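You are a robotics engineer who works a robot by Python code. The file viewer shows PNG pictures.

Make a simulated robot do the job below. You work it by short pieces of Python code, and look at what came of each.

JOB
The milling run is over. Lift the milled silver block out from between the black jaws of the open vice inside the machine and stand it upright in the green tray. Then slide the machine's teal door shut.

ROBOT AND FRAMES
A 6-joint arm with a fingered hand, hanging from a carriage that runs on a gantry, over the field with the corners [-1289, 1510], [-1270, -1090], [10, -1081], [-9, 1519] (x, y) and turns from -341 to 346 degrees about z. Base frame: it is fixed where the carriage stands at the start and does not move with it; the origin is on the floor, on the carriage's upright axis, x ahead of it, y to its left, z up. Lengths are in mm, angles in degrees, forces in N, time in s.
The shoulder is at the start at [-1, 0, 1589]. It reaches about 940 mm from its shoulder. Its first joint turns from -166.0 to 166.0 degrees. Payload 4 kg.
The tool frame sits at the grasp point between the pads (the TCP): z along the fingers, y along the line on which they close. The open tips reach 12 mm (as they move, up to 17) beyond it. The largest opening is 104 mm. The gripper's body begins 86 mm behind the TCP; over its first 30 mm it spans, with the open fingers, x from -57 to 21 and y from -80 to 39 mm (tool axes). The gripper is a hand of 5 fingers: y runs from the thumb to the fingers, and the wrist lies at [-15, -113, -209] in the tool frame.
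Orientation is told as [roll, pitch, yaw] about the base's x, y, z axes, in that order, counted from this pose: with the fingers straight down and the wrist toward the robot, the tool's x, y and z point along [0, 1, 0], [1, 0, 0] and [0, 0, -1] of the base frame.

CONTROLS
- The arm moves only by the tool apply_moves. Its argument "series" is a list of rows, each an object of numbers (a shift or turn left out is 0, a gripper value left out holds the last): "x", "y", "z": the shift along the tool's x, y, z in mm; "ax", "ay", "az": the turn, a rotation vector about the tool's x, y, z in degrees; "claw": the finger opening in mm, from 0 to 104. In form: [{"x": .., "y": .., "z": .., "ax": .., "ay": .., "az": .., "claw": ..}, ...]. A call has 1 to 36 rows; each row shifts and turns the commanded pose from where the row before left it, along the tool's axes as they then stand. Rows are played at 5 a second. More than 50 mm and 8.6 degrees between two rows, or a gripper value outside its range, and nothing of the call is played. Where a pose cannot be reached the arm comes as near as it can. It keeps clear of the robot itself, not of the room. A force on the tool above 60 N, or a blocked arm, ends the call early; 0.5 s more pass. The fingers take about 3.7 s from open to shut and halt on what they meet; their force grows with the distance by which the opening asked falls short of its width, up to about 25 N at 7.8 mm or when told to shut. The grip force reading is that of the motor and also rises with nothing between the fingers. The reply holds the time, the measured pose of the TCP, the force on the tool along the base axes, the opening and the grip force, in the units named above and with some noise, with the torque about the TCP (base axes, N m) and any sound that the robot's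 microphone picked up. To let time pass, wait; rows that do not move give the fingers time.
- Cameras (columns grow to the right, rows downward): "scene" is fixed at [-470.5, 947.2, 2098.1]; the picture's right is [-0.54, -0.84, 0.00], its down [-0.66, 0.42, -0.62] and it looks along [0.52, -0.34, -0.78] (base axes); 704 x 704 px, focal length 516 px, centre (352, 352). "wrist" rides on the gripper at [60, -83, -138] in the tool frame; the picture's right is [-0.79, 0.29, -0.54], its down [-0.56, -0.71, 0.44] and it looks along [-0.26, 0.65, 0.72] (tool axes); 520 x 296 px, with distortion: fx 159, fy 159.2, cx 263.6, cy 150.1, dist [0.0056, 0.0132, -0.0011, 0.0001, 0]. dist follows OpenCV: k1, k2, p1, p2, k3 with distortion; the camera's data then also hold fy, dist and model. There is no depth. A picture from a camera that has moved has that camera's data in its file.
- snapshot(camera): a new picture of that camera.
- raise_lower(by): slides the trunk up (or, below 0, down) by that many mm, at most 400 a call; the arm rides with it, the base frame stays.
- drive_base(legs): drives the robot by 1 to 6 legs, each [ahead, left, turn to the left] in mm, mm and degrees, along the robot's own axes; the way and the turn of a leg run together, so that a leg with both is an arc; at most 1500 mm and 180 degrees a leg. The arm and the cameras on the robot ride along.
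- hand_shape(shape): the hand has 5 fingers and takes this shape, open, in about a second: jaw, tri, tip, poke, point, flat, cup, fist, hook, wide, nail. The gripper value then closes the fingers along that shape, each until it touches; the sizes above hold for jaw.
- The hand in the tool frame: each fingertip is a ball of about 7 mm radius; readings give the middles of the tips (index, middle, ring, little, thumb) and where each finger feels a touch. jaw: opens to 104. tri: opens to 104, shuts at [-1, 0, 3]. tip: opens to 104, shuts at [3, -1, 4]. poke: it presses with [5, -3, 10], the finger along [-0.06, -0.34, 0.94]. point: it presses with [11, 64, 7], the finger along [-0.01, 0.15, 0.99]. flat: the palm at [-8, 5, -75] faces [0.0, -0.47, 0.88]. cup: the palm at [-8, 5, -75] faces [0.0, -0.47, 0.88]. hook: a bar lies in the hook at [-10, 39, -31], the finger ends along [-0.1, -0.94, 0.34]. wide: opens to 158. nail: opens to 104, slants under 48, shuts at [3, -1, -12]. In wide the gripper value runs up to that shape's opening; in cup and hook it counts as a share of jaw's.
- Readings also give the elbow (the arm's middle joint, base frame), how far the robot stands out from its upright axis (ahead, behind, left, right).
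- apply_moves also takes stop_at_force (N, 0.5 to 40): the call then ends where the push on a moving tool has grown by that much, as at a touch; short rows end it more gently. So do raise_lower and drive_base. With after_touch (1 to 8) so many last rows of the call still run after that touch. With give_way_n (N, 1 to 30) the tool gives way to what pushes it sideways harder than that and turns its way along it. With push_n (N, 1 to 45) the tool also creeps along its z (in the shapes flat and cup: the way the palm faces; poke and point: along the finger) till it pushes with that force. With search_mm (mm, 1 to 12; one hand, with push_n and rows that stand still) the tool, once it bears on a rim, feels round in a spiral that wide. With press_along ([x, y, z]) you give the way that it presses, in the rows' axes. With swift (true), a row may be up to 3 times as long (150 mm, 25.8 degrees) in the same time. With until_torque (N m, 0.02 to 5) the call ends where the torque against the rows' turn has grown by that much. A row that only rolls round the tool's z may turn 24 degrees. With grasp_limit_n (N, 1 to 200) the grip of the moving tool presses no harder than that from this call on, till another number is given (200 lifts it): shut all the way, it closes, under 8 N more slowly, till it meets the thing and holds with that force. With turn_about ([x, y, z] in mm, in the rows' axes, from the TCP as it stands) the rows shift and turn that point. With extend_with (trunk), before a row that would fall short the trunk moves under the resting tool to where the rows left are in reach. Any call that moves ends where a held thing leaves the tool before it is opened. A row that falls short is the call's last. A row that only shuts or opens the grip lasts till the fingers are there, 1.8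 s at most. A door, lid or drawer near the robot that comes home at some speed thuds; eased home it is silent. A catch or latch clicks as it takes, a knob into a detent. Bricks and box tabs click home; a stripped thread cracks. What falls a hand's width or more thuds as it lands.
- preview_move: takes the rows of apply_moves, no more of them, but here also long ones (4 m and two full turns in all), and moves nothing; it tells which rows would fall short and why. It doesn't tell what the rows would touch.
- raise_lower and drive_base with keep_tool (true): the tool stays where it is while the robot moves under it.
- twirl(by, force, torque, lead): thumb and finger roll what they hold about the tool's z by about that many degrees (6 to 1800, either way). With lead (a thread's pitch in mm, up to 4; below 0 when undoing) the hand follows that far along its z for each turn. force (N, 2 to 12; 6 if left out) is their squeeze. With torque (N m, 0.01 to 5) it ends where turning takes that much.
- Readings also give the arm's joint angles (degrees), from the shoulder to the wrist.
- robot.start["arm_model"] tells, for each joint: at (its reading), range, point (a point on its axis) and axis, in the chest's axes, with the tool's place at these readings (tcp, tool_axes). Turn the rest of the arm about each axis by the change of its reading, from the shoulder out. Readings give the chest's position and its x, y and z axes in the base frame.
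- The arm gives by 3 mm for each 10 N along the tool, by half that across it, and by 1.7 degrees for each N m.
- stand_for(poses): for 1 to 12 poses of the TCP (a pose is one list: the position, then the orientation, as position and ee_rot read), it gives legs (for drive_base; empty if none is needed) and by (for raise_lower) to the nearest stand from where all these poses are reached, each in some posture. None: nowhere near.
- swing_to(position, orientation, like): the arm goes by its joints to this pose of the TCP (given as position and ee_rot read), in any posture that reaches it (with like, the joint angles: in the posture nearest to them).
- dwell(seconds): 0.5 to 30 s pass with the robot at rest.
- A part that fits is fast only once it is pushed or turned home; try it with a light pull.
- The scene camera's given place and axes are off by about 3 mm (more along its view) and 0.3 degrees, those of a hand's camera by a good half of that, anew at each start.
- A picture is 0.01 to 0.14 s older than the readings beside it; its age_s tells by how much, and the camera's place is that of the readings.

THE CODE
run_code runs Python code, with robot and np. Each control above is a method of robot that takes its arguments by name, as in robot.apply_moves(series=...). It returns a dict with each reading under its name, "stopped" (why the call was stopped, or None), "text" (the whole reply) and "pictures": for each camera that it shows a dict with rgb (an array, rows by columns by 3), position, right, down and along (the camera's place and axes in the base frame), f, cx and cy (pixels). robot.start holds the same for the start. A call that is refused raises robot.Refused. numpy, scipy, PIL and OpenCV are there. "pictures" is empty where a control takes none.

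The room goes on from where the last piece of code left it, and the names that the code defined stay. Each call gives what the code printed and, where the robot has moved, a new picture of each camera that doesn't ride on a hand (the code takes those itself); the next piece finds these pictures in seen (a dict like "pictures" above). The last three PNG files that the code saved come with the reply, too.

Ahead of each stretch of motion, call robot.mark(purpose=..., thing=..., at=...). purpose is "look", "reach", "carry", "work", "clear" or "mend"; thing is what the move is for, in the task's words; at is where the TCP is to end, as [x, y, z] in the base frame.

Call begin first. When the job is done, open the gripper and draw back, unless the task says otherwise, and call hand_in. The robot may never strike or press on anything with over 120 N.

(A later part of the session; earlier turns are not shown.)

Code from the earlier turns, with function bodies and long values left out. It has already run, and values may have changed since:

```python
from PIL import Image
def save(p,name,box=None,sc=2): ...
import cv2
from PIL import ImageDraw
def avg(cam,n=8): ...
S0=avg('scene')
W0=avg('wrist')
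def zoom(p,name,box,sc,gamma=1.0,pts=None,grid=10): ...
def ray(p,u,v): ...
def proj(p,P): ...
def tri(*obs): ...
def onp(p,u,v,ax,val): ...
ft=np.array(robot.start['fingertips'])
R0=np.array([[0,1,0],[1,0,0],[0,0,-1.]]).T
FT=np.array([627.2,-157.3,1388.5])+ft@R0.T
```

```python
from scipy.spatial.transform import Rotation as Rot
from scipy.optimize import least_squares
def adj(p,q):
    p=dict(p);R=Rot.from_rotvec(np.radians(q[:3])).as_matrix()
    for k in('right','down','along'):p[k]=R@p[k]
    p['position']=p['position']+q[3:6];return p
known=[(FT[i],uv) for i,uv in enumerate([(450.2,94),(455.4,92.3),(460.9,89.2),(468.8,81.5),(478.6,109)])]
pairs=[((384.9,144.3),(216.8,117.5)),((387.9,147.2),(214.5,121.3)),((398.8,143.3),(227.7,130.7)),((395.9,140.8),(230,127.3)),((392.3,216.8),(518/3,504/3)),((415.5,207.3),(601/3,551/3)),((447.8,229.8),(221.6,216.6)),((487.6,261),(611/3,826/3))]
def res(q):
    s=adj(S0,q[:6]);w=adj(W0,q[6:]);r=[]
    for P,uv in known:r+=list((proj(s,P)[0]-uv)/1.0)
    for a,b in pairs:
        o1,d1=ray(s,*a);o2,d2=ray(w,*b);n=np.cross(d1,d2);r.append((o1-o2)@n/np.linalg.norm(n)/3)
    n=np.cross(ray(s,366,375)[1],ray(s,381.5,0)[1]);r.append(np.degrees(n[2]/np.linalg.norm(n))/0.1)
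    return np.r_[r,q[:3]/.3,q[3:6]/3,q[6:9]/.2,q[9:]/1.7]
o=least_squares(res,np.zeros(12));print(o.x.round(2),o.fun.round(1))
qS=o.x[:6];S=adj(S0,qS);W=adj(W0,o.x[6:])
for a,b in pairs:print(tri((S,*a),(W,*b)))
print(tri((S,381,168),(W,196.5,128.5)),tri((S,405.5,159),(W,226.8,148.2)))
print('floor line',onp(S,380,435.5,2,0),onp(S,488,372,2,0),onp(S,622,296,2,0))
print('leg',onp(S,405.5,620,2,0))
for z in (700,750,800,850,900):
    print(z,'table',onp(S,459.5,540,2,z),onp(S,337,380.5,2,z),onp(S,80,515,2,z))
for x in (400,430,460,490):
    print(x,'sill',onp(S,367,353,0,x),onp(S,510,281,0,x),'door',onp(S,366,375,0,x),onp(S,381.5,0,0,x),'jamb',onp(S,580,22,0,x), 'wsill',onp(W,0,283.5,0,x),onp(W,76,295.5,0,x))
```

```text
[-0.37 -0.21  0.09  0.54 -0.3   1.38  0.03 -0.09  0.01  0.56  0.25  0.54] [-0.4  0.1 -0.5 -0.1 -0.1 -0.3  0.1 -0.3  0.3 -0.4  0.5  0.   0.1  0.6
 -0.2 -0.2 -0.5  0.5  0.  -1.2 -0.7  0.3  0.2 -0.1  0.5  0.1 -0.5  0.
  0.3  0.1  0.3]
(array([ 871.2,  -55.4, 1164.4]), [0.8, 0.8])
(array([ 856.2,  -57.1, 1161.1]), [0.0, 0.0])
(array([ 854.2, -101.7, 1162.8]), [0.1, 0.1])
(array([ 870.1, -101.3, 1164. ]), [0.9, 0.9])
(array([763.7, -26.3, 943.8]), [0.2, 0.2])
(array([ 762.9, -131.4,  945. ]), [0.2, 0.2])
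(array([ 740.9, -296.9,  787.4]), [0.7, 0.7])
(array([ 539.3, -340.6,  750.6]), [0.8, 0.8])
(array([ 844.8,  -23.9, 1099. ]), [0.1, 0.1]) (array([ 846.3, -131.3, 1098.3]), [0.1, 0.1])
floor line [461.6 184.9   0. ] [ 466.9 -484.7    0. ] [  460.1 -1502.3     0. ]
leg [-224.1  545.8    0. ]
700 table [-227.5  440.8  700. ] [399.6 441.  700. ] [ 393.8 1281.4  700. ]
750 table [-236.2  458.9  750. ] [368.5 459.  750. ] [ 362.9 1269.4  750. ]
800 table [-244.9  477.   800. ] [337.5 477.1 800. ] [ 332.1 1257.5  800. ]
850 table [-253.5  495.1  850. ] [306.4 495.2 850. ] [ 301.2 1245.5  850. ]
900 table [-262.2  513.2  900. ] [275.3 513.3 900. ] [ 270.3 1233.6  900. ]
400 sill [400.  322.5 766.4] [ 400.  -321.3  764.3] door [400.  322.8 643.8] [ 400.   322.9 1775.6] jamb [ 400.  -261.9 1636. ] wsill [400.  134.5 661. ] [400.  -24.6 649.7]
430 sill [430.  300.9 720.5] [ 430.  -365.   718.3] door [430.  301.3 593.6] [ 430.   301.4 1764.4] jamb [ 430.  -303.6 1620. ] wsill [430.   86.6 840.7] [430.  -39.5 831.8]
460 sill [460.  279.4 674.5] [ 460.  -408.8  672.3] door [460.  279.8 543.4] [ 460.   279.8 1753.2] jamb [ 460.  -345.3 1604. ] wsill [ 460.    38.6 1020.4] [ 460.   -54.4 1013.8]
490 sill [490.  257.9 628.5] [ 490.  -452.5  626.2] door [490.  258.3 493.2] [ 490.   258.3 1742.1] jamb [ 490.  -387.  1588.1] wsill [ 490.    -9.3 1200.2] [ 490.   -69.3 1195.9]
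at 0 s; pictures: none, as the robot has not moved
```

```python
AM=robot.start['arm_model'];AT=np.array(AM['at']);PT=np.array(AM['point']);AX=np.array(AM['axis']);RG=np.array(AM['range'])
JI=[0,1,3,4,5,6]
def fk(q):
    R=np.eye(3);t=np.zeros(3);pts=[]
    for i in range(7):
        pts.append(R@PT[i]+t)
        if i==2: continue
        Ri=Rot.from_rotvec(AX[i]/np.linalg.norm(AX[i])*np.radians(q[i]-AT[i])).as_matrix()
        t=t+R@(PT[i]-Ri@PT[i]);R=R@Ri
    return R@np.array(AM['tcp'])+t,R@np.array(AM['tool_axes']).T,np.array(pts)
def ik(P,R,chest,q0,head=0):
    H=Rot.from_euler('z',head,degrees=True).as_matrix()
    P=H.T@(np.array(P)-chest);R=H.T@R
    def f(x):
        q=np.zeros(7);q[JI]=x;p,r,_=fk(q)
        return np.r_[p-P,200*Rot.from_matrix(r@R.T).as_rotvec()]
    o=least_squares(f,np.clip(np.array(q0)[JI],RG[JI,0]+.01,RG[JI,1]-.01),bounds=(RG[JI,0],RG[JI,1]))
    q=np.zeros(7);q[JI]=o.x
    return q,np.linalg.norm(o.fun),fk(q)[2]@H.T+chest
def Rof(e): return Rot.from_euler('xyz',e,degrees=True).as_matrix()@R0
def eof(R): return Rot.from_matrix(R@R0.T).as_euler('xyz',degrees=True)
def Rt(t,yaw=0):
    t=np.radians(t);R=np.array([[np.cos(t),0,np.sin(t)],[0,-1,0],[np.sin(t),0,-np.cos(t)]]).T
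    return Rot.from_euler('z',yaw,degrees=True).as_matrix()@R
np.set_printoptions(suppress=True,linewidth=160,precision=2)
for t in (55,60,65,70):
  for zc in (1400,1340,1280):
    R=Rt(t);q,e,p=ik(np.array([863,-79,1145])-8*R[:,2],R,np.array([0,0,zc]),AT)
    print(t,zc,q.round(0),round(e,1),p[3].round(0),p[5].round(0),eof(R))
# block sizes on table
for z in (850,900):
  for nm,tl,tn,tr,bt in [('loose',(370.8,473.8),(376,479.3),(391,469.5),(375.3,490.5)),('brass',(281.2,422.3),(285.2,428),(301,418.5),(287.5,438.8)),('green',(181.5,544.5),(192.5,561.5),(200.3,556.3),(198.3,570.5))]:
    b=onp(S,*bt,2,z);o,d=ray(S,*tn);s=(b[:2]-o[:2])@d[:2]/(d[:2]@d[:2]);T=o+s*d
    print(z,nm,b,T.round(1),np.linalg.norm(onp(S,*tl,2,T[2])-T).round(1),np.linalg.norm(onp(S,*tr,2,T[2])-T).round(1))
  print([onp(S,*uv,2,z+22) for uv in [(101,503),(174.5,462),(227.5,561.5),(147.5,614)]])
print(proj(S,[[863,-79,z] for z in (1300,1400,1500,1600)]),proj(W,[[863,-79,z] for z in (1300,1400,1500,1600)]))
```

```text
55 1400 [ -7.  74.   0.  10.  46. -22.  73.] 8.1 [ 368.   47. 1330.] [ 667.   28. 1257.] [ 55.   0. -90.]
55 1340 [ -8.  79.   0.   9.  49. -26.  69.] 2.5 [ 373.   51. 1306.] [ 674.   33. 1257.] [ 55.   0. -90.]
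55 1280 [ -8.  85.   0.   8.  52. -29.  65.] 0.8 [ 374.   53. 1282.] [ 676.   34. 1257.] [ 55.   0. -90.]
60 1400 [ -8.  72.   0.  10.  46. -18.  77.] 3.7 [ 366.   48. 1319.] [ 663.   32. 1241.] [ 60.   0. -90.]
60 1340 [ -8.  71.   0.  23.  51. -26.  67.] 0.0 [ 364.   52. 1256.] [ 667.   35. 1241.] [ 60.   0. -90.]
60 1280 [ -8.  75.   0.  27.  54. -31.  60.] 0.0 [ 368.   54. 1217.] [ 667.   35. 1241.] [ 60.   0. -90.]
65 1400 [ -8.  70.   0.  11.  45. -14.  81.] 0.8 [ 363.   50. 1307.] [ 659.   34. 1223.] [ 65.   0. -90.]
65 1340 [ -8.  66.   0.  31.  50. -24.  69.] 0.0 [ 356.   51. 1224.] [ 660.   35. 1223.] [ 65.   0. -90.]
65 1280 [ -8.  70.   0.  35.  53. -29.  62.] 0.0 [ 362.   54. 1184.] [ 660.   35. 1223.] [ 65.   0. -90.]
70 1400 [ -8.  66.   0.  16.  45. -10.  83.] 0.0 [ 356.   49. 1284.] [ 654.   35. 1205.] [ 70.   0. -90.]
70 1340 [ -8.  63.   0.  34.  49. -21.  72.] 0.0 [ 349.   50. 1204.] [ 654.   35. 1205.] [ 70.   0. -90.]
70 1280 [ -8.  66.   0.  40.  52. -26.  65.] 0.0 [ 355.   52. 1161.] [ 654.   35. 1205.] [ 70.   0. -90.]
850 loose [-40.4 594.5 850. ] [-39.9 595.1 915.5] 19.2 46.3
850 brass [212.6 712.3 850. ] [212.8 713.  907.9] 21.2 49.7
850 green [  19.5 1050.1  850. ] [  19.9 1048.4  912.8] 49.2 19.0
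[array([ 290.6, 1188.7,  872. ]), array([298.9, 996.4, 872. ]), array([ -6.7, 984.2, 872. ]), array([ -14.7, 1175.3,  872. ])]
900 loose [-57.6 608.6 900. ] [-57.1 609.2 962.9] 18.4 44.4
900 brass [185.3 721.7 900. ] [185.5 722.3 955.6] 20.4 47.6
900 green [  -0.1 1045.9  900. ] [   0.2 1044.3  960.3] 47.2 18.2
[array([ 259.6, 1178.9,  922. ]), array([267.6, 994.4, 922. ]), array([-25.6, 982.7, 922. ]), array([ -33.2, 1166. ,  922. ])]
[[394.7  104.27]
 [396.9   71.9 ]
 [399.32  36.22]
 [402.    -3.33]] [[ 243.82   90.84]
 [ 268.58   52.12]
 [ 310.37  -14.52]
 [ 416.3  -196.49]]
at 0 s; pictures: none, as the robot has not moved
```

```python
def show(r):
    global last; last=r
    print({k:v for k,v in r.items() if k not in('pictures','text','chest axes','stands out')})
robot.mark(purpose="reach",thing="milled silver block",at=[856,-79,1150])
show(robot.hand_shape(shape="tri"))
show(robot.raise_lower(by=-240))
W1=avg('wrist',6);S1=adj(avg('scene',6),qS)
zoom(W1,'a.png',(0,0,520,296),3,0.8,grid=20); zoom(S1,'b.png',(370,100,520,230),7)
```

```text
{'stopped': None, 'time': 0.9, 'position': [626.6, -157.6, 1388.5], 'ee_rot': [0.1, 0.0, 0.1], 'ft_force': [0.3, 0.0, 0.2], 'torque': [0.0, -0.01, 0.02], 'width': 104.0, 'grasp_force': 0.0, 'shape': 'tri', 'fingertips': [[11.5, 57.8, 3.6], [-10.3, 60.1, 4.1], [-26.3, -7.0, -50.2], [-42.5, -10.3, -55.1], [0.7, -58.7, 2.1]], 'joint angles': [14.3, 50.5, 0.0, 90.4, 30.6, -106.9, -41.0], 'elbow': [303.7, -77.6, 1378.9], 'trunk travel left (down, up)': [-539.0, 59.0], 'robot x, y, heading': [1.2, -0.6, 0.0], 'chest position': [-0.7, 0.9, 1589.1]}
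{'stopped': None, 'time': 4.4, 'position': [626.7, -157.4, 1149.0], 'ee_rot': [0.1, 0.0, 0.1], 'ft_force': [-0.1, 0.3, -0.2], 'torque': [0.05, 0.05, -0.01], 'width': 104.0, 'grasp_force': 0.0, 'shape': 'tri', 'fingertips': [[11.5, 57.8, 3.6], [-10.3, 60.1, 4.1], [-25.8, -6.8, -55.1], [-42.1, -10.4, -62.4], [0.0, -60.7, 2.7]], 'joint angles': [14.3, 50.5, 0.0, 90.4, 30.5, -107.0, -40.8], 'elbow': [300.4, -79.0, 1139.5], 'trunk travel left (down, up)': [-299.0, 299.0], 'robot x, y, heading': [1.2, -0.6, 0.0], 'chest position': [-1.7, 0.1, 1349.4]}
at 4 s; pictures: scene, a.png, b.png
```

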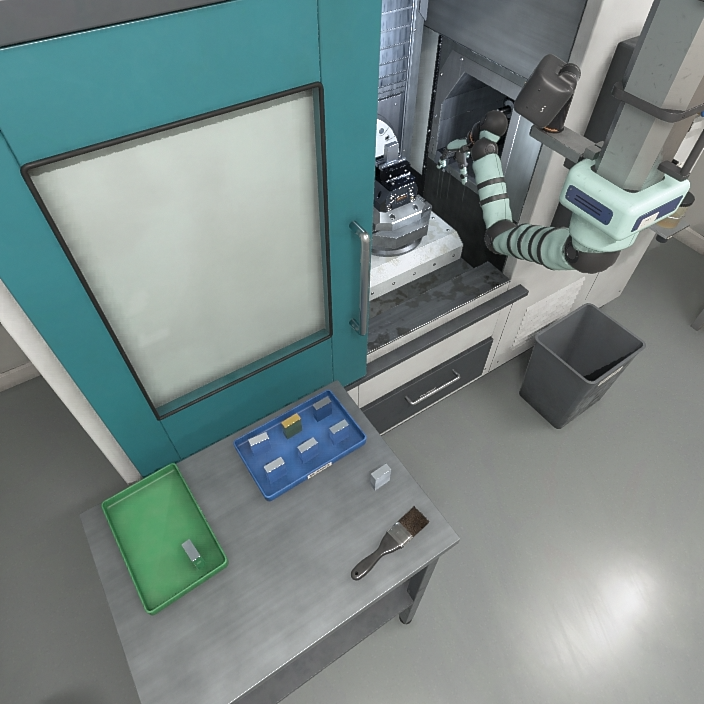

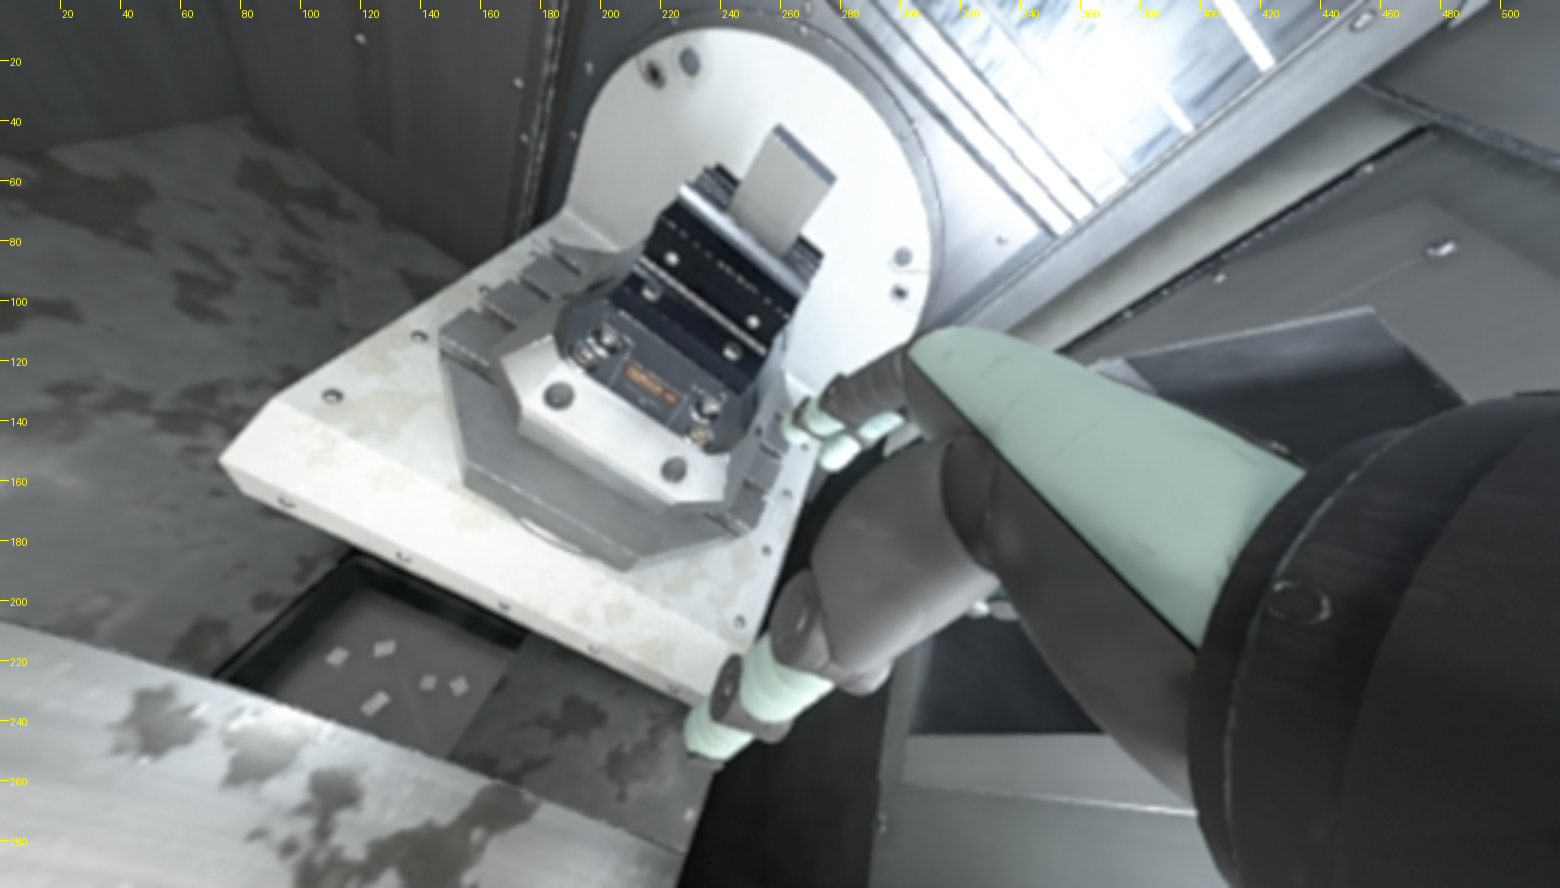

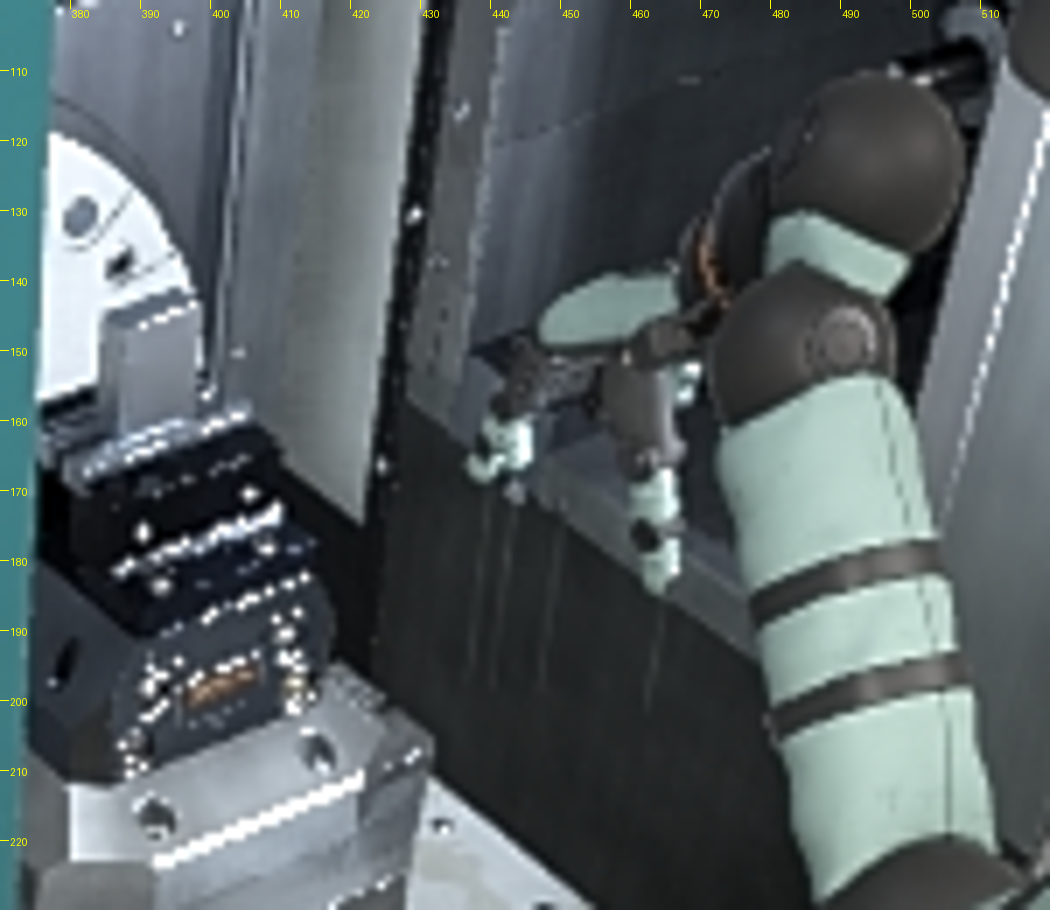

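```python
def box(c,top,dx,dy,h,yaw=0.42):
    H=Rot.from_euler('z',yaw,degrees=True).as_matrix()
    return np.array([[c[0],c[1],0]+H@[a*dx/2,b*dy/2,z] for z in(top,top-h) for a,b in((1,1),(-1,1),(-1,-1),(1,-1))])
zoom(W1,'a.png',(220,30,290,105),14,pts=proj(W1,box((863,-79),1163,18,45,58)))
def cur(r=None):
    r=r or last
    return np.array(r['position']),Rof(r['ee_rot'])
def torows(P0,Ra,poses):
    rows=[];P,R=P0,Ra
    for p in poses:
        d=R.T@(p[0]-P);a=Rot.from_matrix(R.T@p[1]).as_rotvec(degrees=True)
        row=dict(zip(('x','y','z','ax','ay','az'),[float(v) for v in np.r_[d,a]]))
        if len(p)>2 and p[2] is not None: row['claw']=float(p[2])
        rows.append(row);P,R=p[0],p[1]
    return rows
def ease(n):
    s=np.arange(1,n+1)/n;return 0.4*s+0.6*(3*s*s-2*s**3)
def bez(pts,s):
    pts=[np.array(p,float) for p in pts]
    while len(pts)>1: pts=[a+(b-a)*s for a,b in zip(pts,pts[1:])]
    return pts[0]
def path(pts,Ra,Rb,n,claw=None):
    rv=Rot.from_matrix(Ra.T@Rb).as_rotvec()
    return [(bez(pts,s),Ra@Rot.from_rotvec(rv*s).as_matrix(),claw) for s in ease(n)]
def chk(ps,chest=None,q=None,head=0):
    chest=np.array(last['chest position']) if chest is None else np.array(chest);q=last['joint angles'] if q is None else q
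    for p in ps:
        q,e,pt=ik(p[0],p[1],chest,q,head);print(p[0].round(0),q.round(0),round(e,1),'elb',pt[3].round(0),'j5',pt[4].round(0),'wr',pt[5].round(0))
    return q
RGp=Rt(63,0.42)
P,R=cur();ps=path([P,[700,-95,1185],[805,-79,1172]],R,RGp,18,72);chk(ps)
rows=torows(P,R,ps);print(robot.preview_move(series=rows)['text'])
```

```text
[ 631. -154. 1151.] [  14.   50.    0.   90.   33. -106.  -40.] 0.0 elb [ 303.  -75. 1139.] j5 [ 482. -119. 1306.] wr [ 512. -170. 1357.]
[ 636. -149. 1153.] [  13.   50.    0.   91.   34. -104.  -38.] 0.0 elb [ 302.  -71. 1137.] j5 [ 481. -113. 1305.] wr [ 510. -166. 1355.]
[ 643. -144. 1156.] [  12.   50.    0.   92.   37. -102.  -35.] 0.0 elb [ 302.  -67. 1134.] j5 [ 480. -106. 1303.] wr [ 508. -160. 1352.]
[ 652. -138. 1160.] [ 11.  49.   0.  93.  39. -99. -31.] 0.0 elb [ 301.  -61. 1131.] j5 [ 479.  -97. 1301.] wr [ 507. -152. 1348.]
[ 661. -132. 1163.] [ 10.  48.   0.  93.  41. -96. -27.] 0.0 elb [ 300.  -54. 1128.] j5 [ 479.  -85. 1297.] wr [ 506. -143. 1343.]
[ 672. -125. 1166.] [  9.  48.   0.  94.  44. -91. -23.] 0.0 elb [ 299.  -45. 1125.] j5 [ 480.  -72. 1293.] wr [ 506. -131. 1337.]
[ 683. -119. 1168.] [  7.  48.   0.  93.  50. -87. -21.] 0.3 elb [ 299.  -34. 1124.] j5 [ 482.  -55. 1291.] wr [ 507. -118. 1330.]
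[ 695. -112. 1171.] [  5.  46.   0.  94.  45. -82.  -9.] 0.0 elb [ 293.  -28. 1115.] j5 [ 480.  -46. 1279.] wr [ 511. -104. 1321.]
[ 708. -107. 1173.] [  3.  46.   0.  93.  48. -76.  -4.] 0.0 elb [ 293.  -17. 1114.] j5 [ 484.  -28. 1273.] wr [ 516.  -88. 1313.]
[ 721. -101. 1174.] [  1.  46.   0.  91.  50. -70.   2.] 0.0 elb [ 294.   -6. 1114.] j5 [ 490.  -11. 1267.] wr [ 523.  -71. 1304.]
[ 734.  -96. 1175.] [ -1.  46.   0.  88.  52. -64.   9.] 0.0 elb [ 295.    4. 1116.] j5 [ 497.    7. 1261.] wr [ 532.  -54. 1295.]
[ 747.  -92. 1175.] [ -3.  47.   0.  85.  54. -59.  15.] 0.0 elb [ 297.   14. 1119.] j5 [ 505.   24. 1255.] wr [ 543.  -38. 1286.]
[ 759.  -89. 1175.] [ -4.  48.   0.  81.  55. -53.  22.] 0.0 elb [ 301.   23. 1125.] j5 [ 515.   40. 1250.] wr [ 555.  -22. 1278.]
[ 771.  -86. 1175.] [ -6.  49.   0.  76.  57. -48.  29.] 0.0 elb [ 306.   32. 1133.] j5 [ 526.   55. 1246.] wr [ 568.   -7. 1271.]
[ 782.  -83. 1174.] [ -7.  51.   0.  71.  58. -44.  35.] 0.0 elb [ 312.   39. 1142.] j5 [ 537.   68. 1243.] wr [ 581.    7. 1265.]
[ 791.  -81. 1173.] [ -8.  53.   0.  66.  59. -40.  41.] 0.0 elb [ 318.   46. 1153.] j5 [ 548.   79. 1240.] wr [ 593.   18. 1260.]
[ 799.  -80. 1173.] [ -9.  55.   0.  62.  59. -37.  47.] 0.0 elb [ 323.   51. 1163.] j5 [ 557.   88. 1239.] wr [ 603.   27. 1256.]
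[ 805.  -79. 1172.] [ -9.  56.   0.  57.  60. -35.  51.] 0.0 elb [ 328.   55. 1173.] j5 [ 565.   94. 1238.] wr [ 611.   33. 1254.]
every row is in reach
fingertips at the last pose, as now bent (base frame): [[813.0, -137.0, 1180.0], [804.0, -138.0, 1161.0], [744.0, -72.0, 1173.0], [731.0, -69.0, 1162.0], [807.0, -19.0, 1170.0]]
at 4 s; pictures: scene, a.png
```

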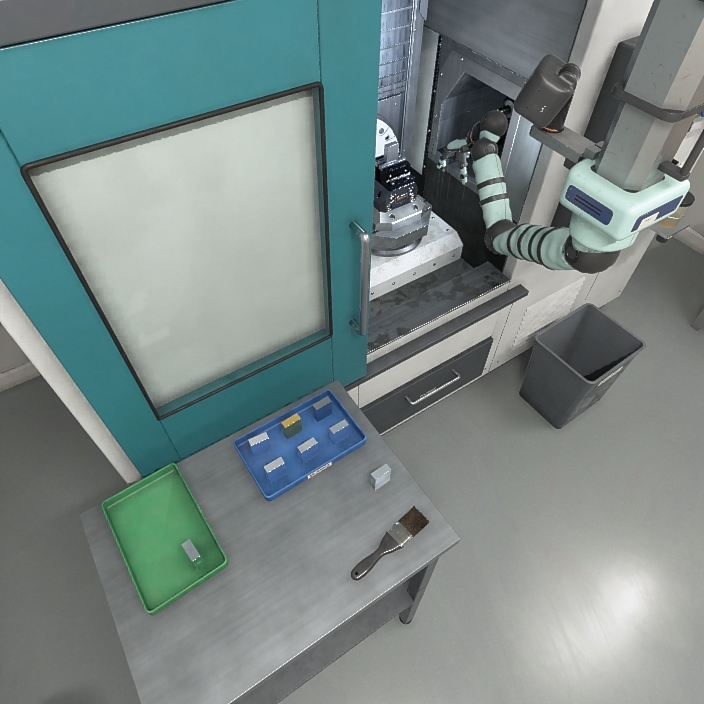

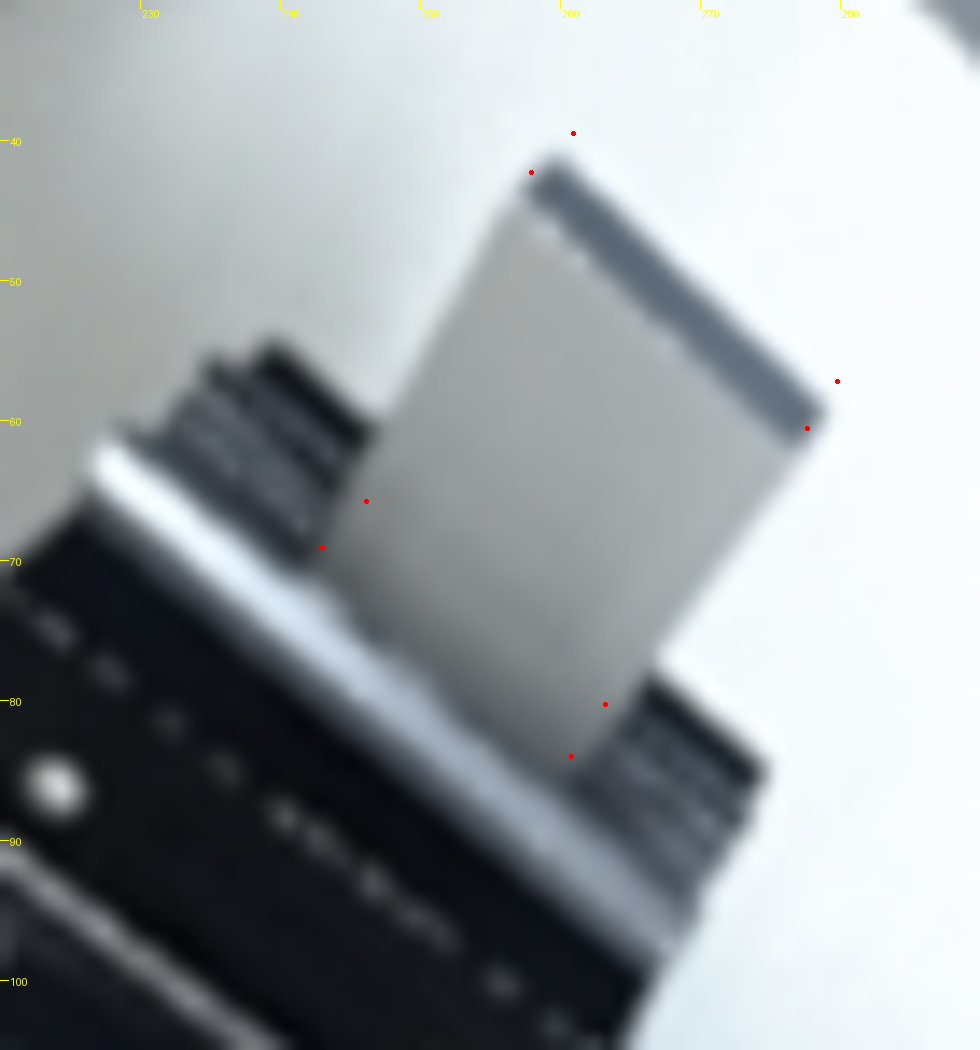

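```python
P,R=cur();ps=path([P,[700,-95,1183],[808,-79,1168]],R,RGp,17,68)
cmd=(ps[-1][0],ps[-1][1])
show(robot.apply_moves(series=torows(P,R,ps)))
W2=avg('wrist',8);S2=adj(avg('scene',8),qS)
def tips(r=None):
    r=r or last;P,R=cur(r);return P+np.array(r['fingertips'])@R.T
r2=last;print(tips())
B=box((863,-79),1160,18,45,58)
zoom(W2,'a.png',(0,0,520,296),3,0.8,grid=20); zoom(S2,'b.png',(365,110,440,190),12,pts=proj(S2,tips()[[0,1,4]]))
uv=proj(W2,B);c=uv.mean(0).astype(int);zoom(W2,'c.png',(c[0]-45,c[1]-40,c[0]+45,c[1]+40),12,pts=uv)
```

```text
{'stopped': None, 'time': 8.3, 'position': [807.5, -79.1, 1167.5], 'ee_rot': [63.0, -0.2, -89.4], 'ft_force': [0.0, 0.2, -0.1], 'torque': [0.0, 0.02, -0.05], 'width': 68.8, 'grasp_force': 0.1, 'shape': 'tri', 'fingertips': [[8.4, 41.6, 3.6], [-10.2, 40.9, 3.1], [-25.8, -6.8, -55.1], [-42.1, -10.4, -62.4], [-0.3, -41.9, 2.9]], 'joint angles': [-9.3, 56.2, 0.0, 56.6, 59.0, -34.7, 51.9], 'elbow': [329.4, 51.9, 1170.4], "joints allow a turn about the tool's z of": [80.0, -180.0], 'trunk travel left (down, up)': [-299.0, 299.0], 'robot x, y, heading': [1.2, -0.6, 0.0], 'chest position': [-1.7, 0.0, 1349.4]}
[[ 814.96 -120.6  1173.5 ]
 [ 806.06 -120.05 1157.15]
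 [ 746.62  -72.93 1169.5 ]
 [ 732.68  -69.52 1158.28]
 [ 809.51  -37.18 1165.77]]
at 8 s; pictures: scene, a.png, b.png, c.png
```

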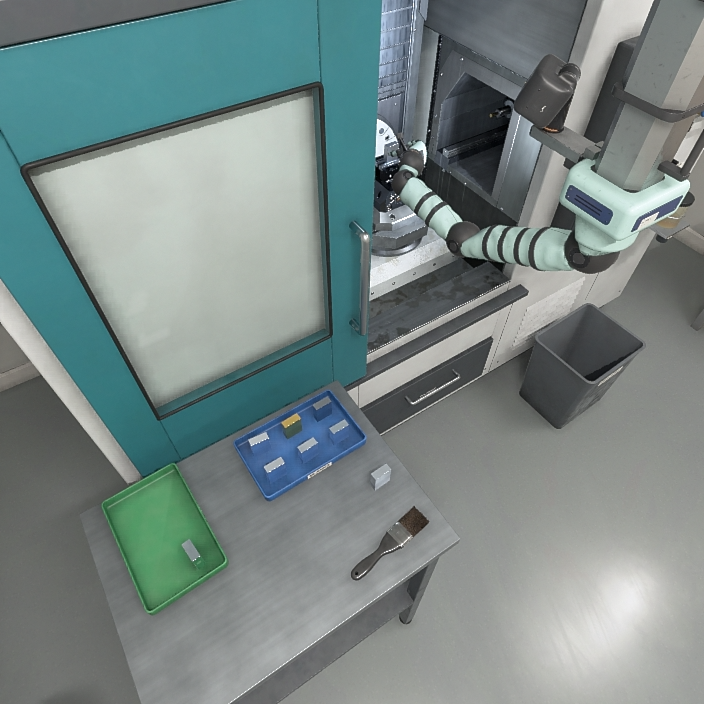

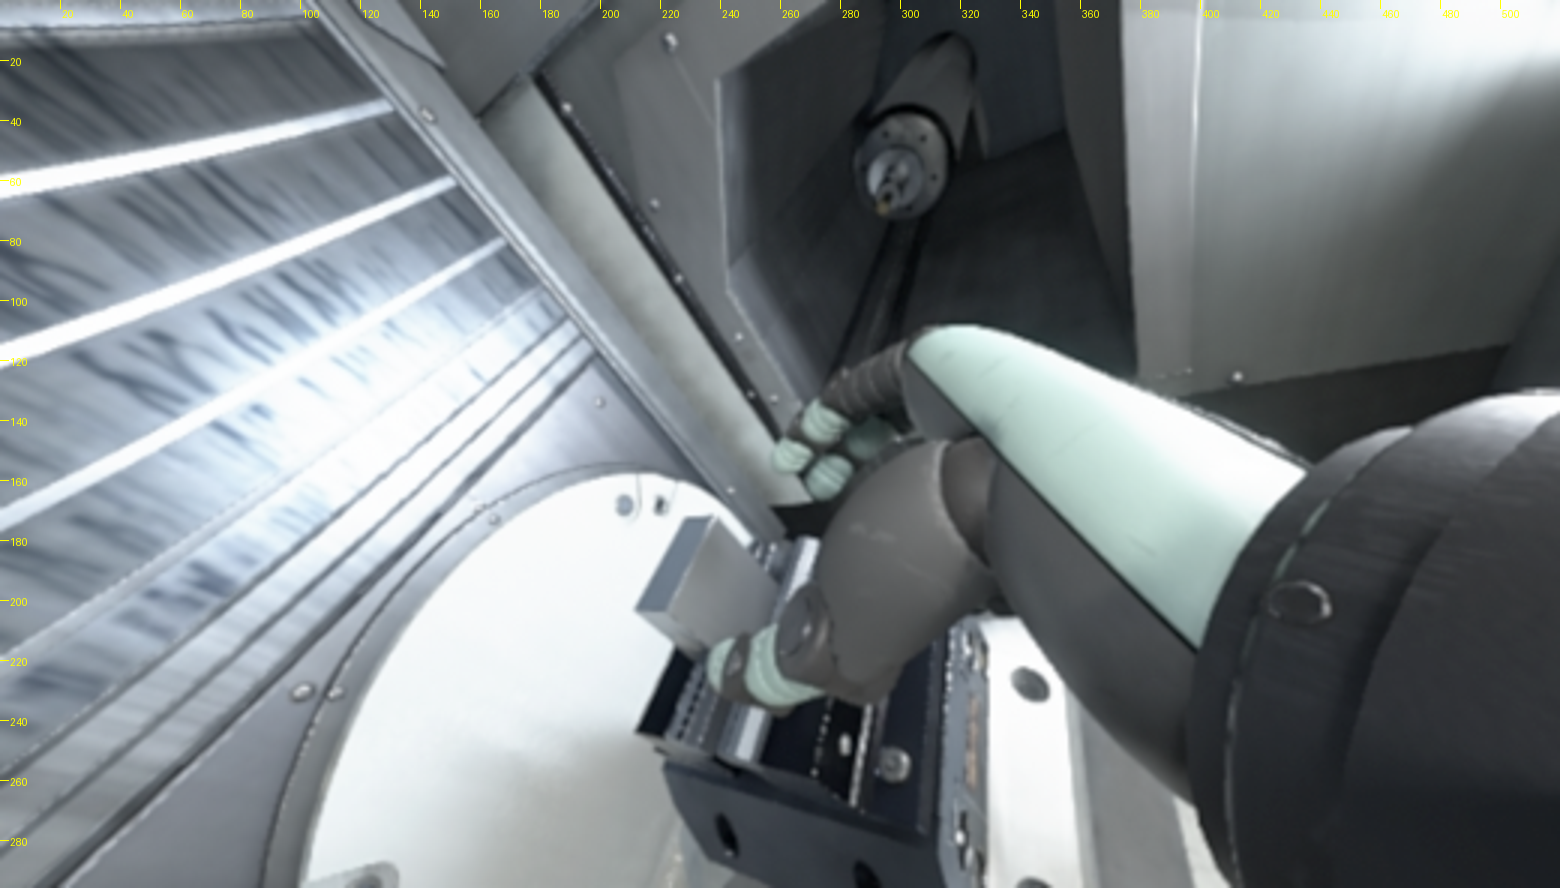

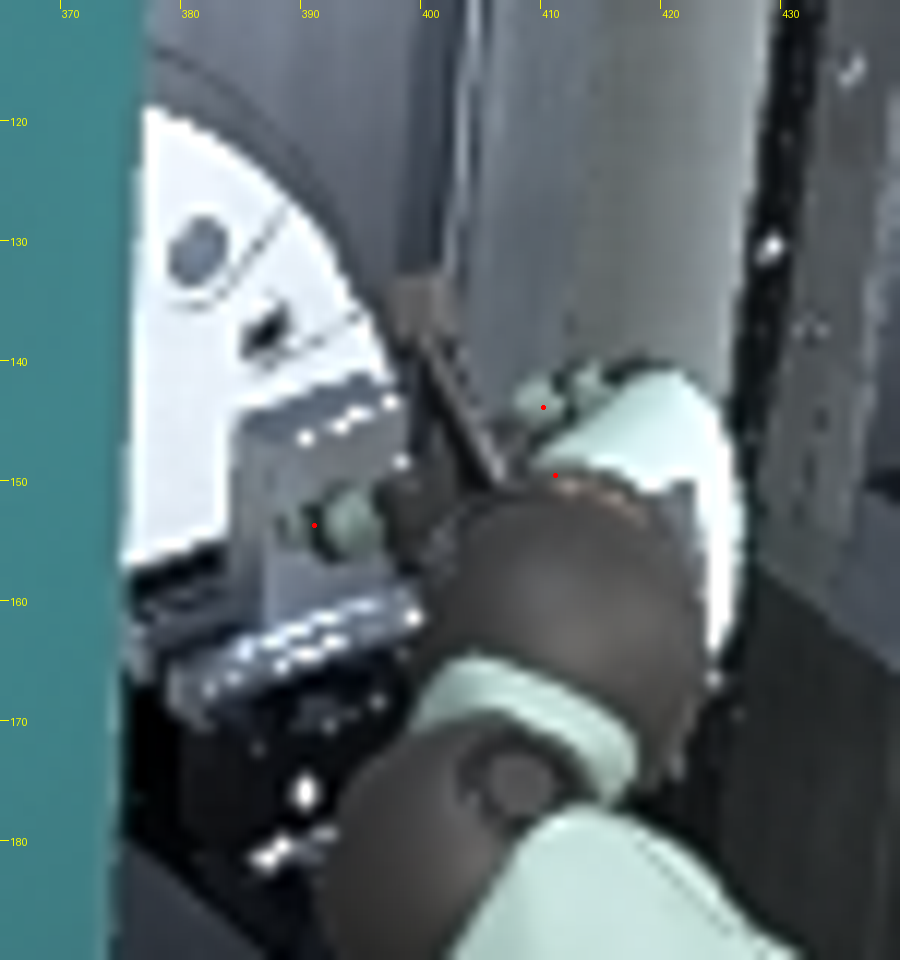

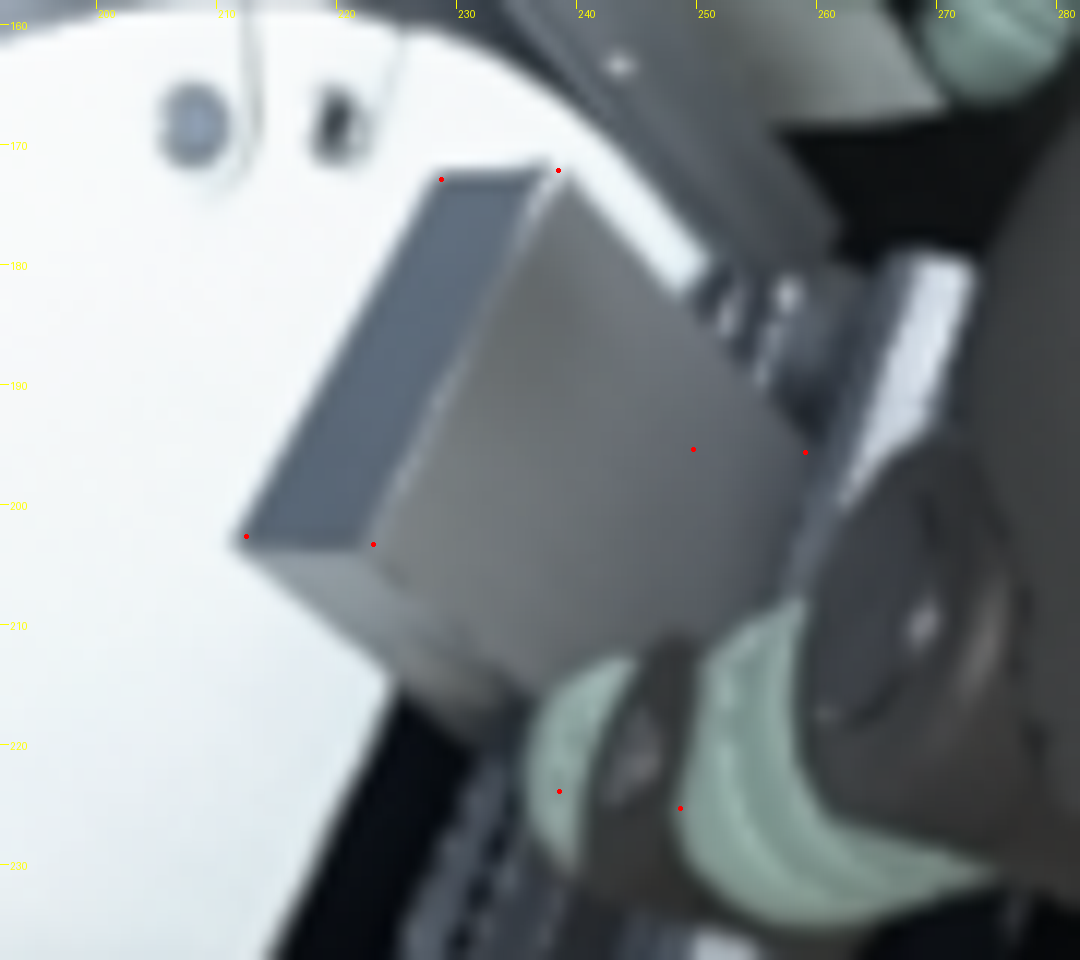

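```python
def adjw(p,q):
    C=np.array([p['right'],p['down'],p['along']]).T
    return adj(p,np.r_[C@q[:3],C@q[3:6]])
ob=[(W0,[(216.8,117.5),(214.5,121.5),(227.7,131),(230,127.3)]),(W1,[(259.6,40.7),(256.6,43.8),(276.7,62.5),(279.2,59.2)]),(W2,[(211,203.4),(222.5,204.2),(238.4,171.3),(228,172.1)])]
sob=[p[0] for p in pairs[:4]]
T2=tips(r2)
def res2(x):
    s=adj(S0,x[:6]);r=[]
    B=box(x[12:14],x[14],x[15],x[16],60,x[17])[:4]
    for w,uv in ob:r+=list((proj(adjw(w,x[6:12]),B)-uv).ravel()/0.4)
    r+=list((proj(s,B)-sob).ravel()/0.5)
    for P,uv in known+[(T2[0],(409.8,143.7)),(T2[4],(390.7,153.6))]:r+=list((proj(s,P)[0]-uv)/0.7)
    w=adjw(W0,x[6:12])
    for a,b in pairs[4:]:
        o1,d1=ray(s,*a);o2,d2=ray(w,*b);n=np.cross(d1,d2);r.append((o1-o2)@n/np.linalg.norm(n)/3)
    n=np.cross(ray(s,366,375)[1],ray(s,381.5,0)[1]);r.append(np.degrees(n[2]/np.linalg.norm(n))/0.1)
    return np.r_[r,x[:3]/.3,x[3:6]/3,x[6:9]/.25,x[9:12]/1.7]
o=least_squares(res2,np.r_[np.zeros(12),863,-79,1160,18,45,0]);print(o.x.round(2),np.sqrt(np.diag(np.linalg.inv(o.jac.T@o.jac)))[12:],np.abs(o.fun).max())
qS=o.x[:6];qW=o.x[6:12];S=adj(S0,qS);BL=o.x[12:]
w2=adjw(W2,qW);w1=adjw(W1,qW)
print('jaw top',tri((w1,236.5,62),(w2,732/3,757/3),(S,381,168)),onp(w2,259.5,196,0,BL[0]-BL[3]/2),onp(w1,242,70.5,0,BL[0]-BL[3]/2))
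```

```text
[  -0.37   -0.15    0.12    0.27   -0.55    2.32    0.03    0.03    0.16    0.28   -0.7    -1.1   863.17  -79.08 1161.46   19.06   46.9     0.21] [1.37 0.99 1.34 0.61 0.45 0.69] 2.042308548773377
jaw top (array([ 856.3,  -31.8, 1096.7]), [11.7, 6.2, 6.1]) [ 853.6 -101.9 1101.5] [ 853.6  -56.1 1103.2]
at 8 s; pictures: none, as the robot has not moved
```

```python
def go(ps,**k):
    global cmd
    rows=torows(cmd[0],cmd[1],ps)
    r=robot.apply_moves(series=rows,**k);show(r)
    cmd=(ps[-1][0],ps[-1][1]) if not r['stopped'] else cur(r)
    return r
G=np.array([861.5,-79.1,1147.3])
ps=path([cmd[0],[835,-79,1150],G],RGp,RGp,6,68)
pv=robot.preview_move(series=torows(*cmd,ps));print(pv['text'])
if 'every row is in reach' in pv['text']:
    robot.mark(purpose="reach",thing="milled silver block",at=G.tolist())
    go(ps);print(tips())
    W3=adjw(avg('wrist',6),qW);S3=adj(avg('scene',6),qS)
    B=box(BL[:2],BL[2],BL[3],BL[4],58)
    zoom(W3,'a.png',(200,125,320,245),9,pts=proj(W3,B[:4])); zoom(S3,'b.png',(365,110,440,190),12)
```

```text
every row is in reach
fingertips at the last pose, as now bent (base frame): [[870.0, -120.0, 1153.0], [861.0, -120.0, 1136.0], [801.0, -73.0, 1148.0], [787.0, -70.0, 1137.0], [864.0, -37.0, 1145.0]]
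{'stopped': None, 'time': 9.8, 'position': [861.7, -80.4, 1145.5], 'ee_rot': [63.0, -0.3, -89.4], 'ft_force': [0.5, 0.3, 0.0], 'torque': [0.01, 0.03, -0.01], 'width': 68.8, 'grasp_force': 0.1, 'shape': 'tri', 'fingertips': [[8.4, 41.6, 3.6], [-10.2, 40.9, 3.1], [-25.8, -6.8, -55.1], [-42.1, -10.4, -62.4], [-0.3, -41.9, 2.9]], 'joint angles': [-7.7, 71.0, 0.0, 19.3, 47.5, -21.2, 72.5], 'elbow': [361.3, 49.6, 1262.0], "joints allow a turn about the tool's z of": [0.0, -130.0], 'trunk travel left (down, up)': [-299.0, 299.0], 'robot x, y, heading': [1.2, -0.6, 0.0], 'chest position': [-1.4, 0.0, 1349.4]}
[[ 869.16 -121.89 1151.57]
 [ 860.26 -121.37 1135.22]
 [ 800.82  -74.23 1147.49]
 [ 786.88  -70.83 1136.26]
 [ 863.71  -38.49 1143.7 ]]
at 10 s; pictures: scene, a.png, b.png
```

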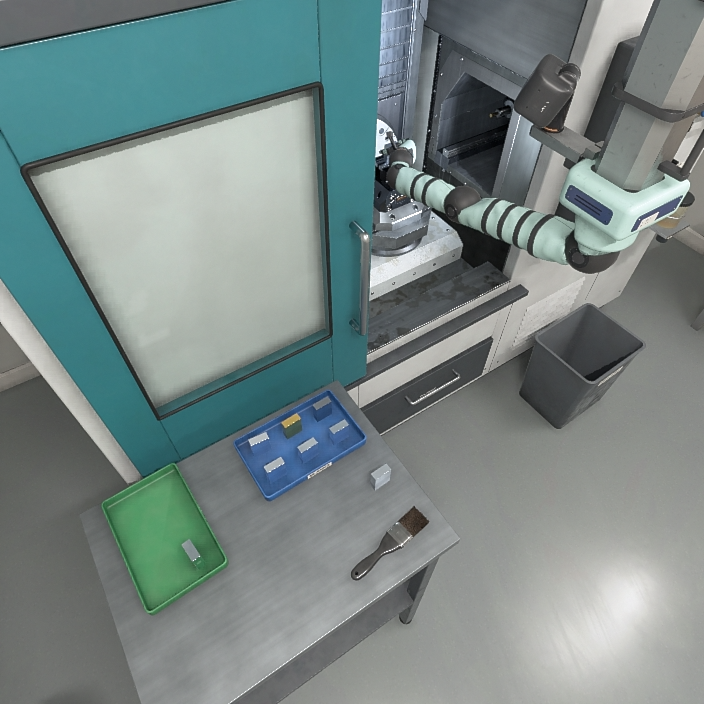

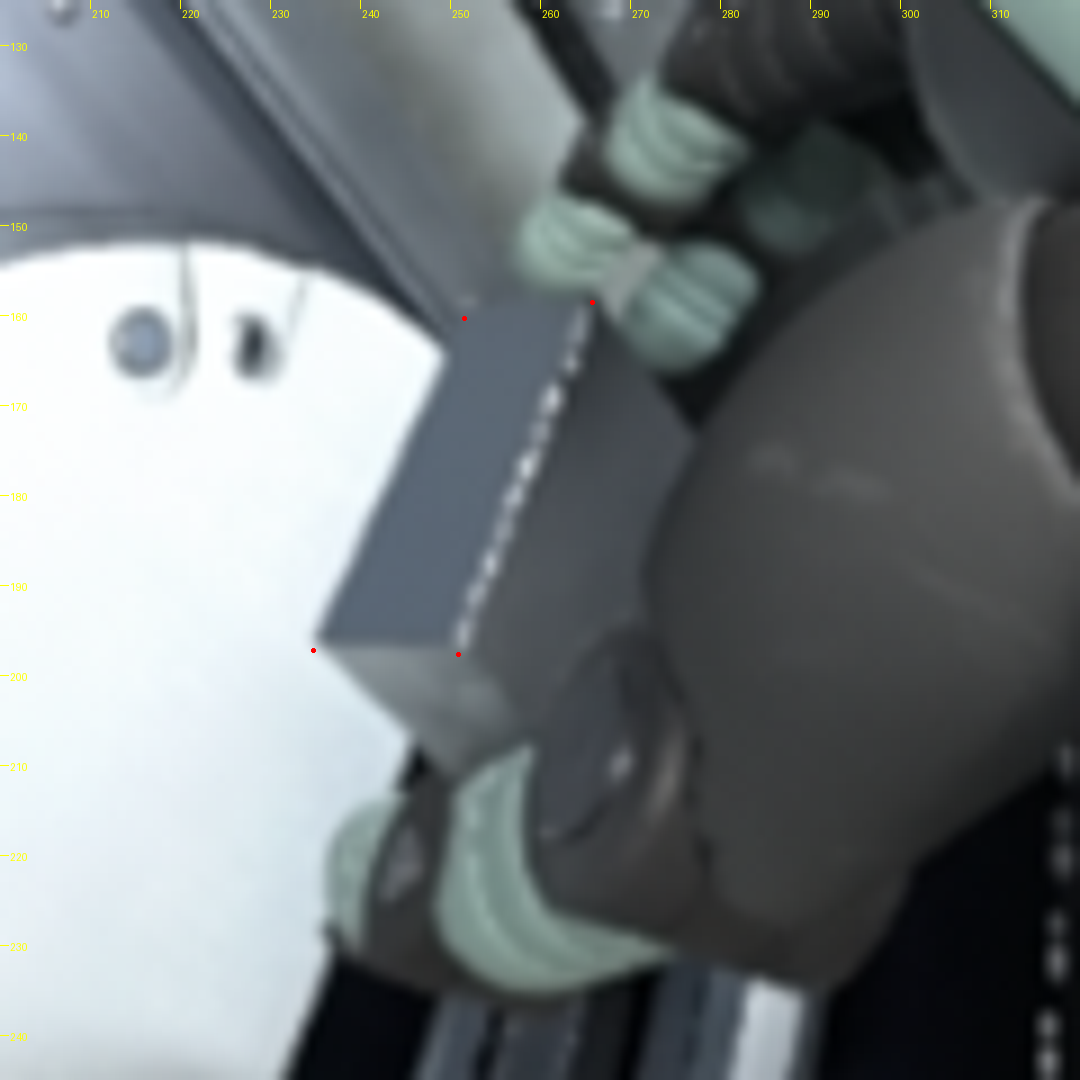

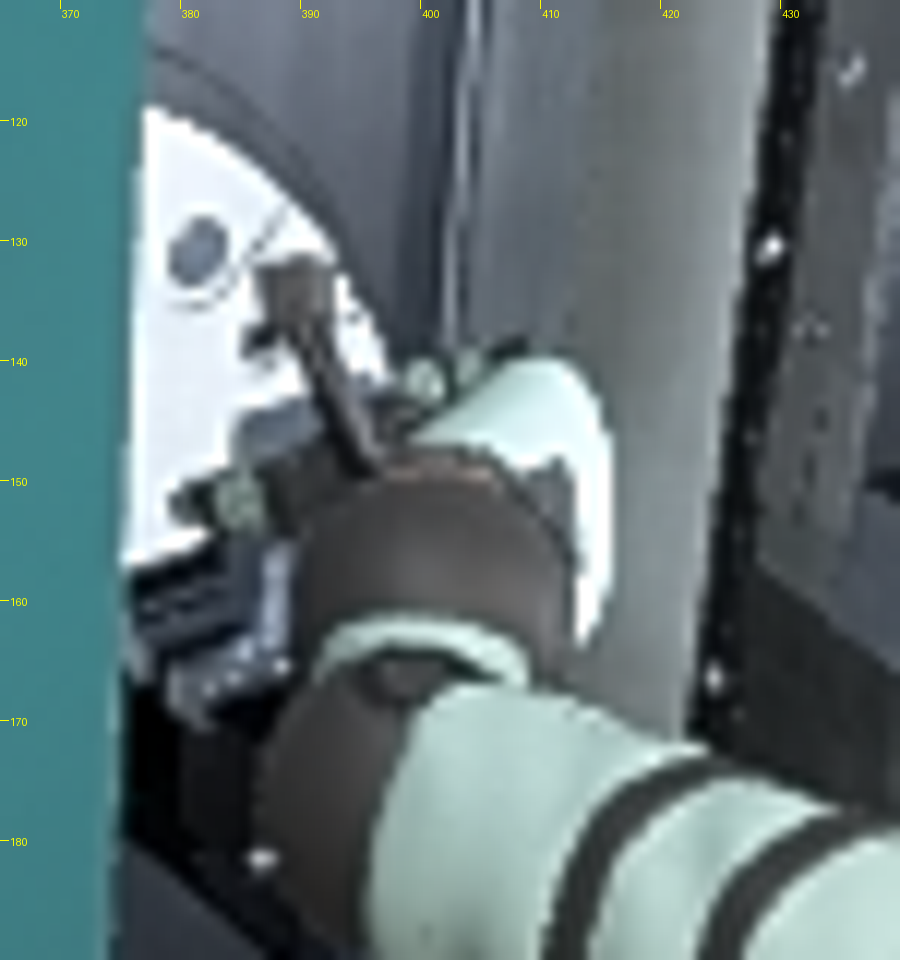

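```python
show(robot.apply_moves(series=[{'claw':36},{}],grasp_limit_n=18));print(tips());rg=last
W4=adjw(avg('wrist',6),qW)
zoom(W4,'a.png',(200,125,320,245),9,pts=proj(W4,B[:4]))
```

```text
{'stopped': None, 'time': 11.3, 'position': [861.2, -80.5, 1145.1], 'ee_rot': [62.9, -0.2, -89.4], 'ft_force': [0.3, -0.9, -0.1], 'mean force': [-0.13, 0.17, 0.16], 'torque': [0.01, 0.01, 0.0], 'width': 42.0, 'grasp_force': 18.2, 'shape': 'tri', 'fingertips': [[8.3, 27.5, 4.3], [-9.9, 27.9, 3.2], [-25.8, -7.2, -62.3], [-42.2, -10.0, -66.2], [0.1, -28.9, 2.6]], 'touch': [[7.9, 24.5, 4.1], [-9.6, 23.3, 3.9], None, None, [0.9, -23.9, 2.6]], 'joint angles': [-7.7, 70.9, 0.0, 19.6, 47.5, -21.5, 72.3], 'elbow': [361.3, 49.6, 1262.0], "joints allow a turn about the tool's z of": [0.0, -130.0], 'trunk travel left (down, up)': [-299.0, 299.0], 'robot x, y, heading': [1.2, -0.6, 0.0], 'chest position': [-1.7, 0.0, 1349.4]}
[[ 869.1  -107.9  1150.63]
 [ 859.83 -108.45 1134.93]
 [ 793.91  -73.99 1150.49]
 [ 782.94  -71.34 1137.66]
 [ 863.26  -51.58 1143.9 ]]
at 11 s; pictures: scene, a.png
```

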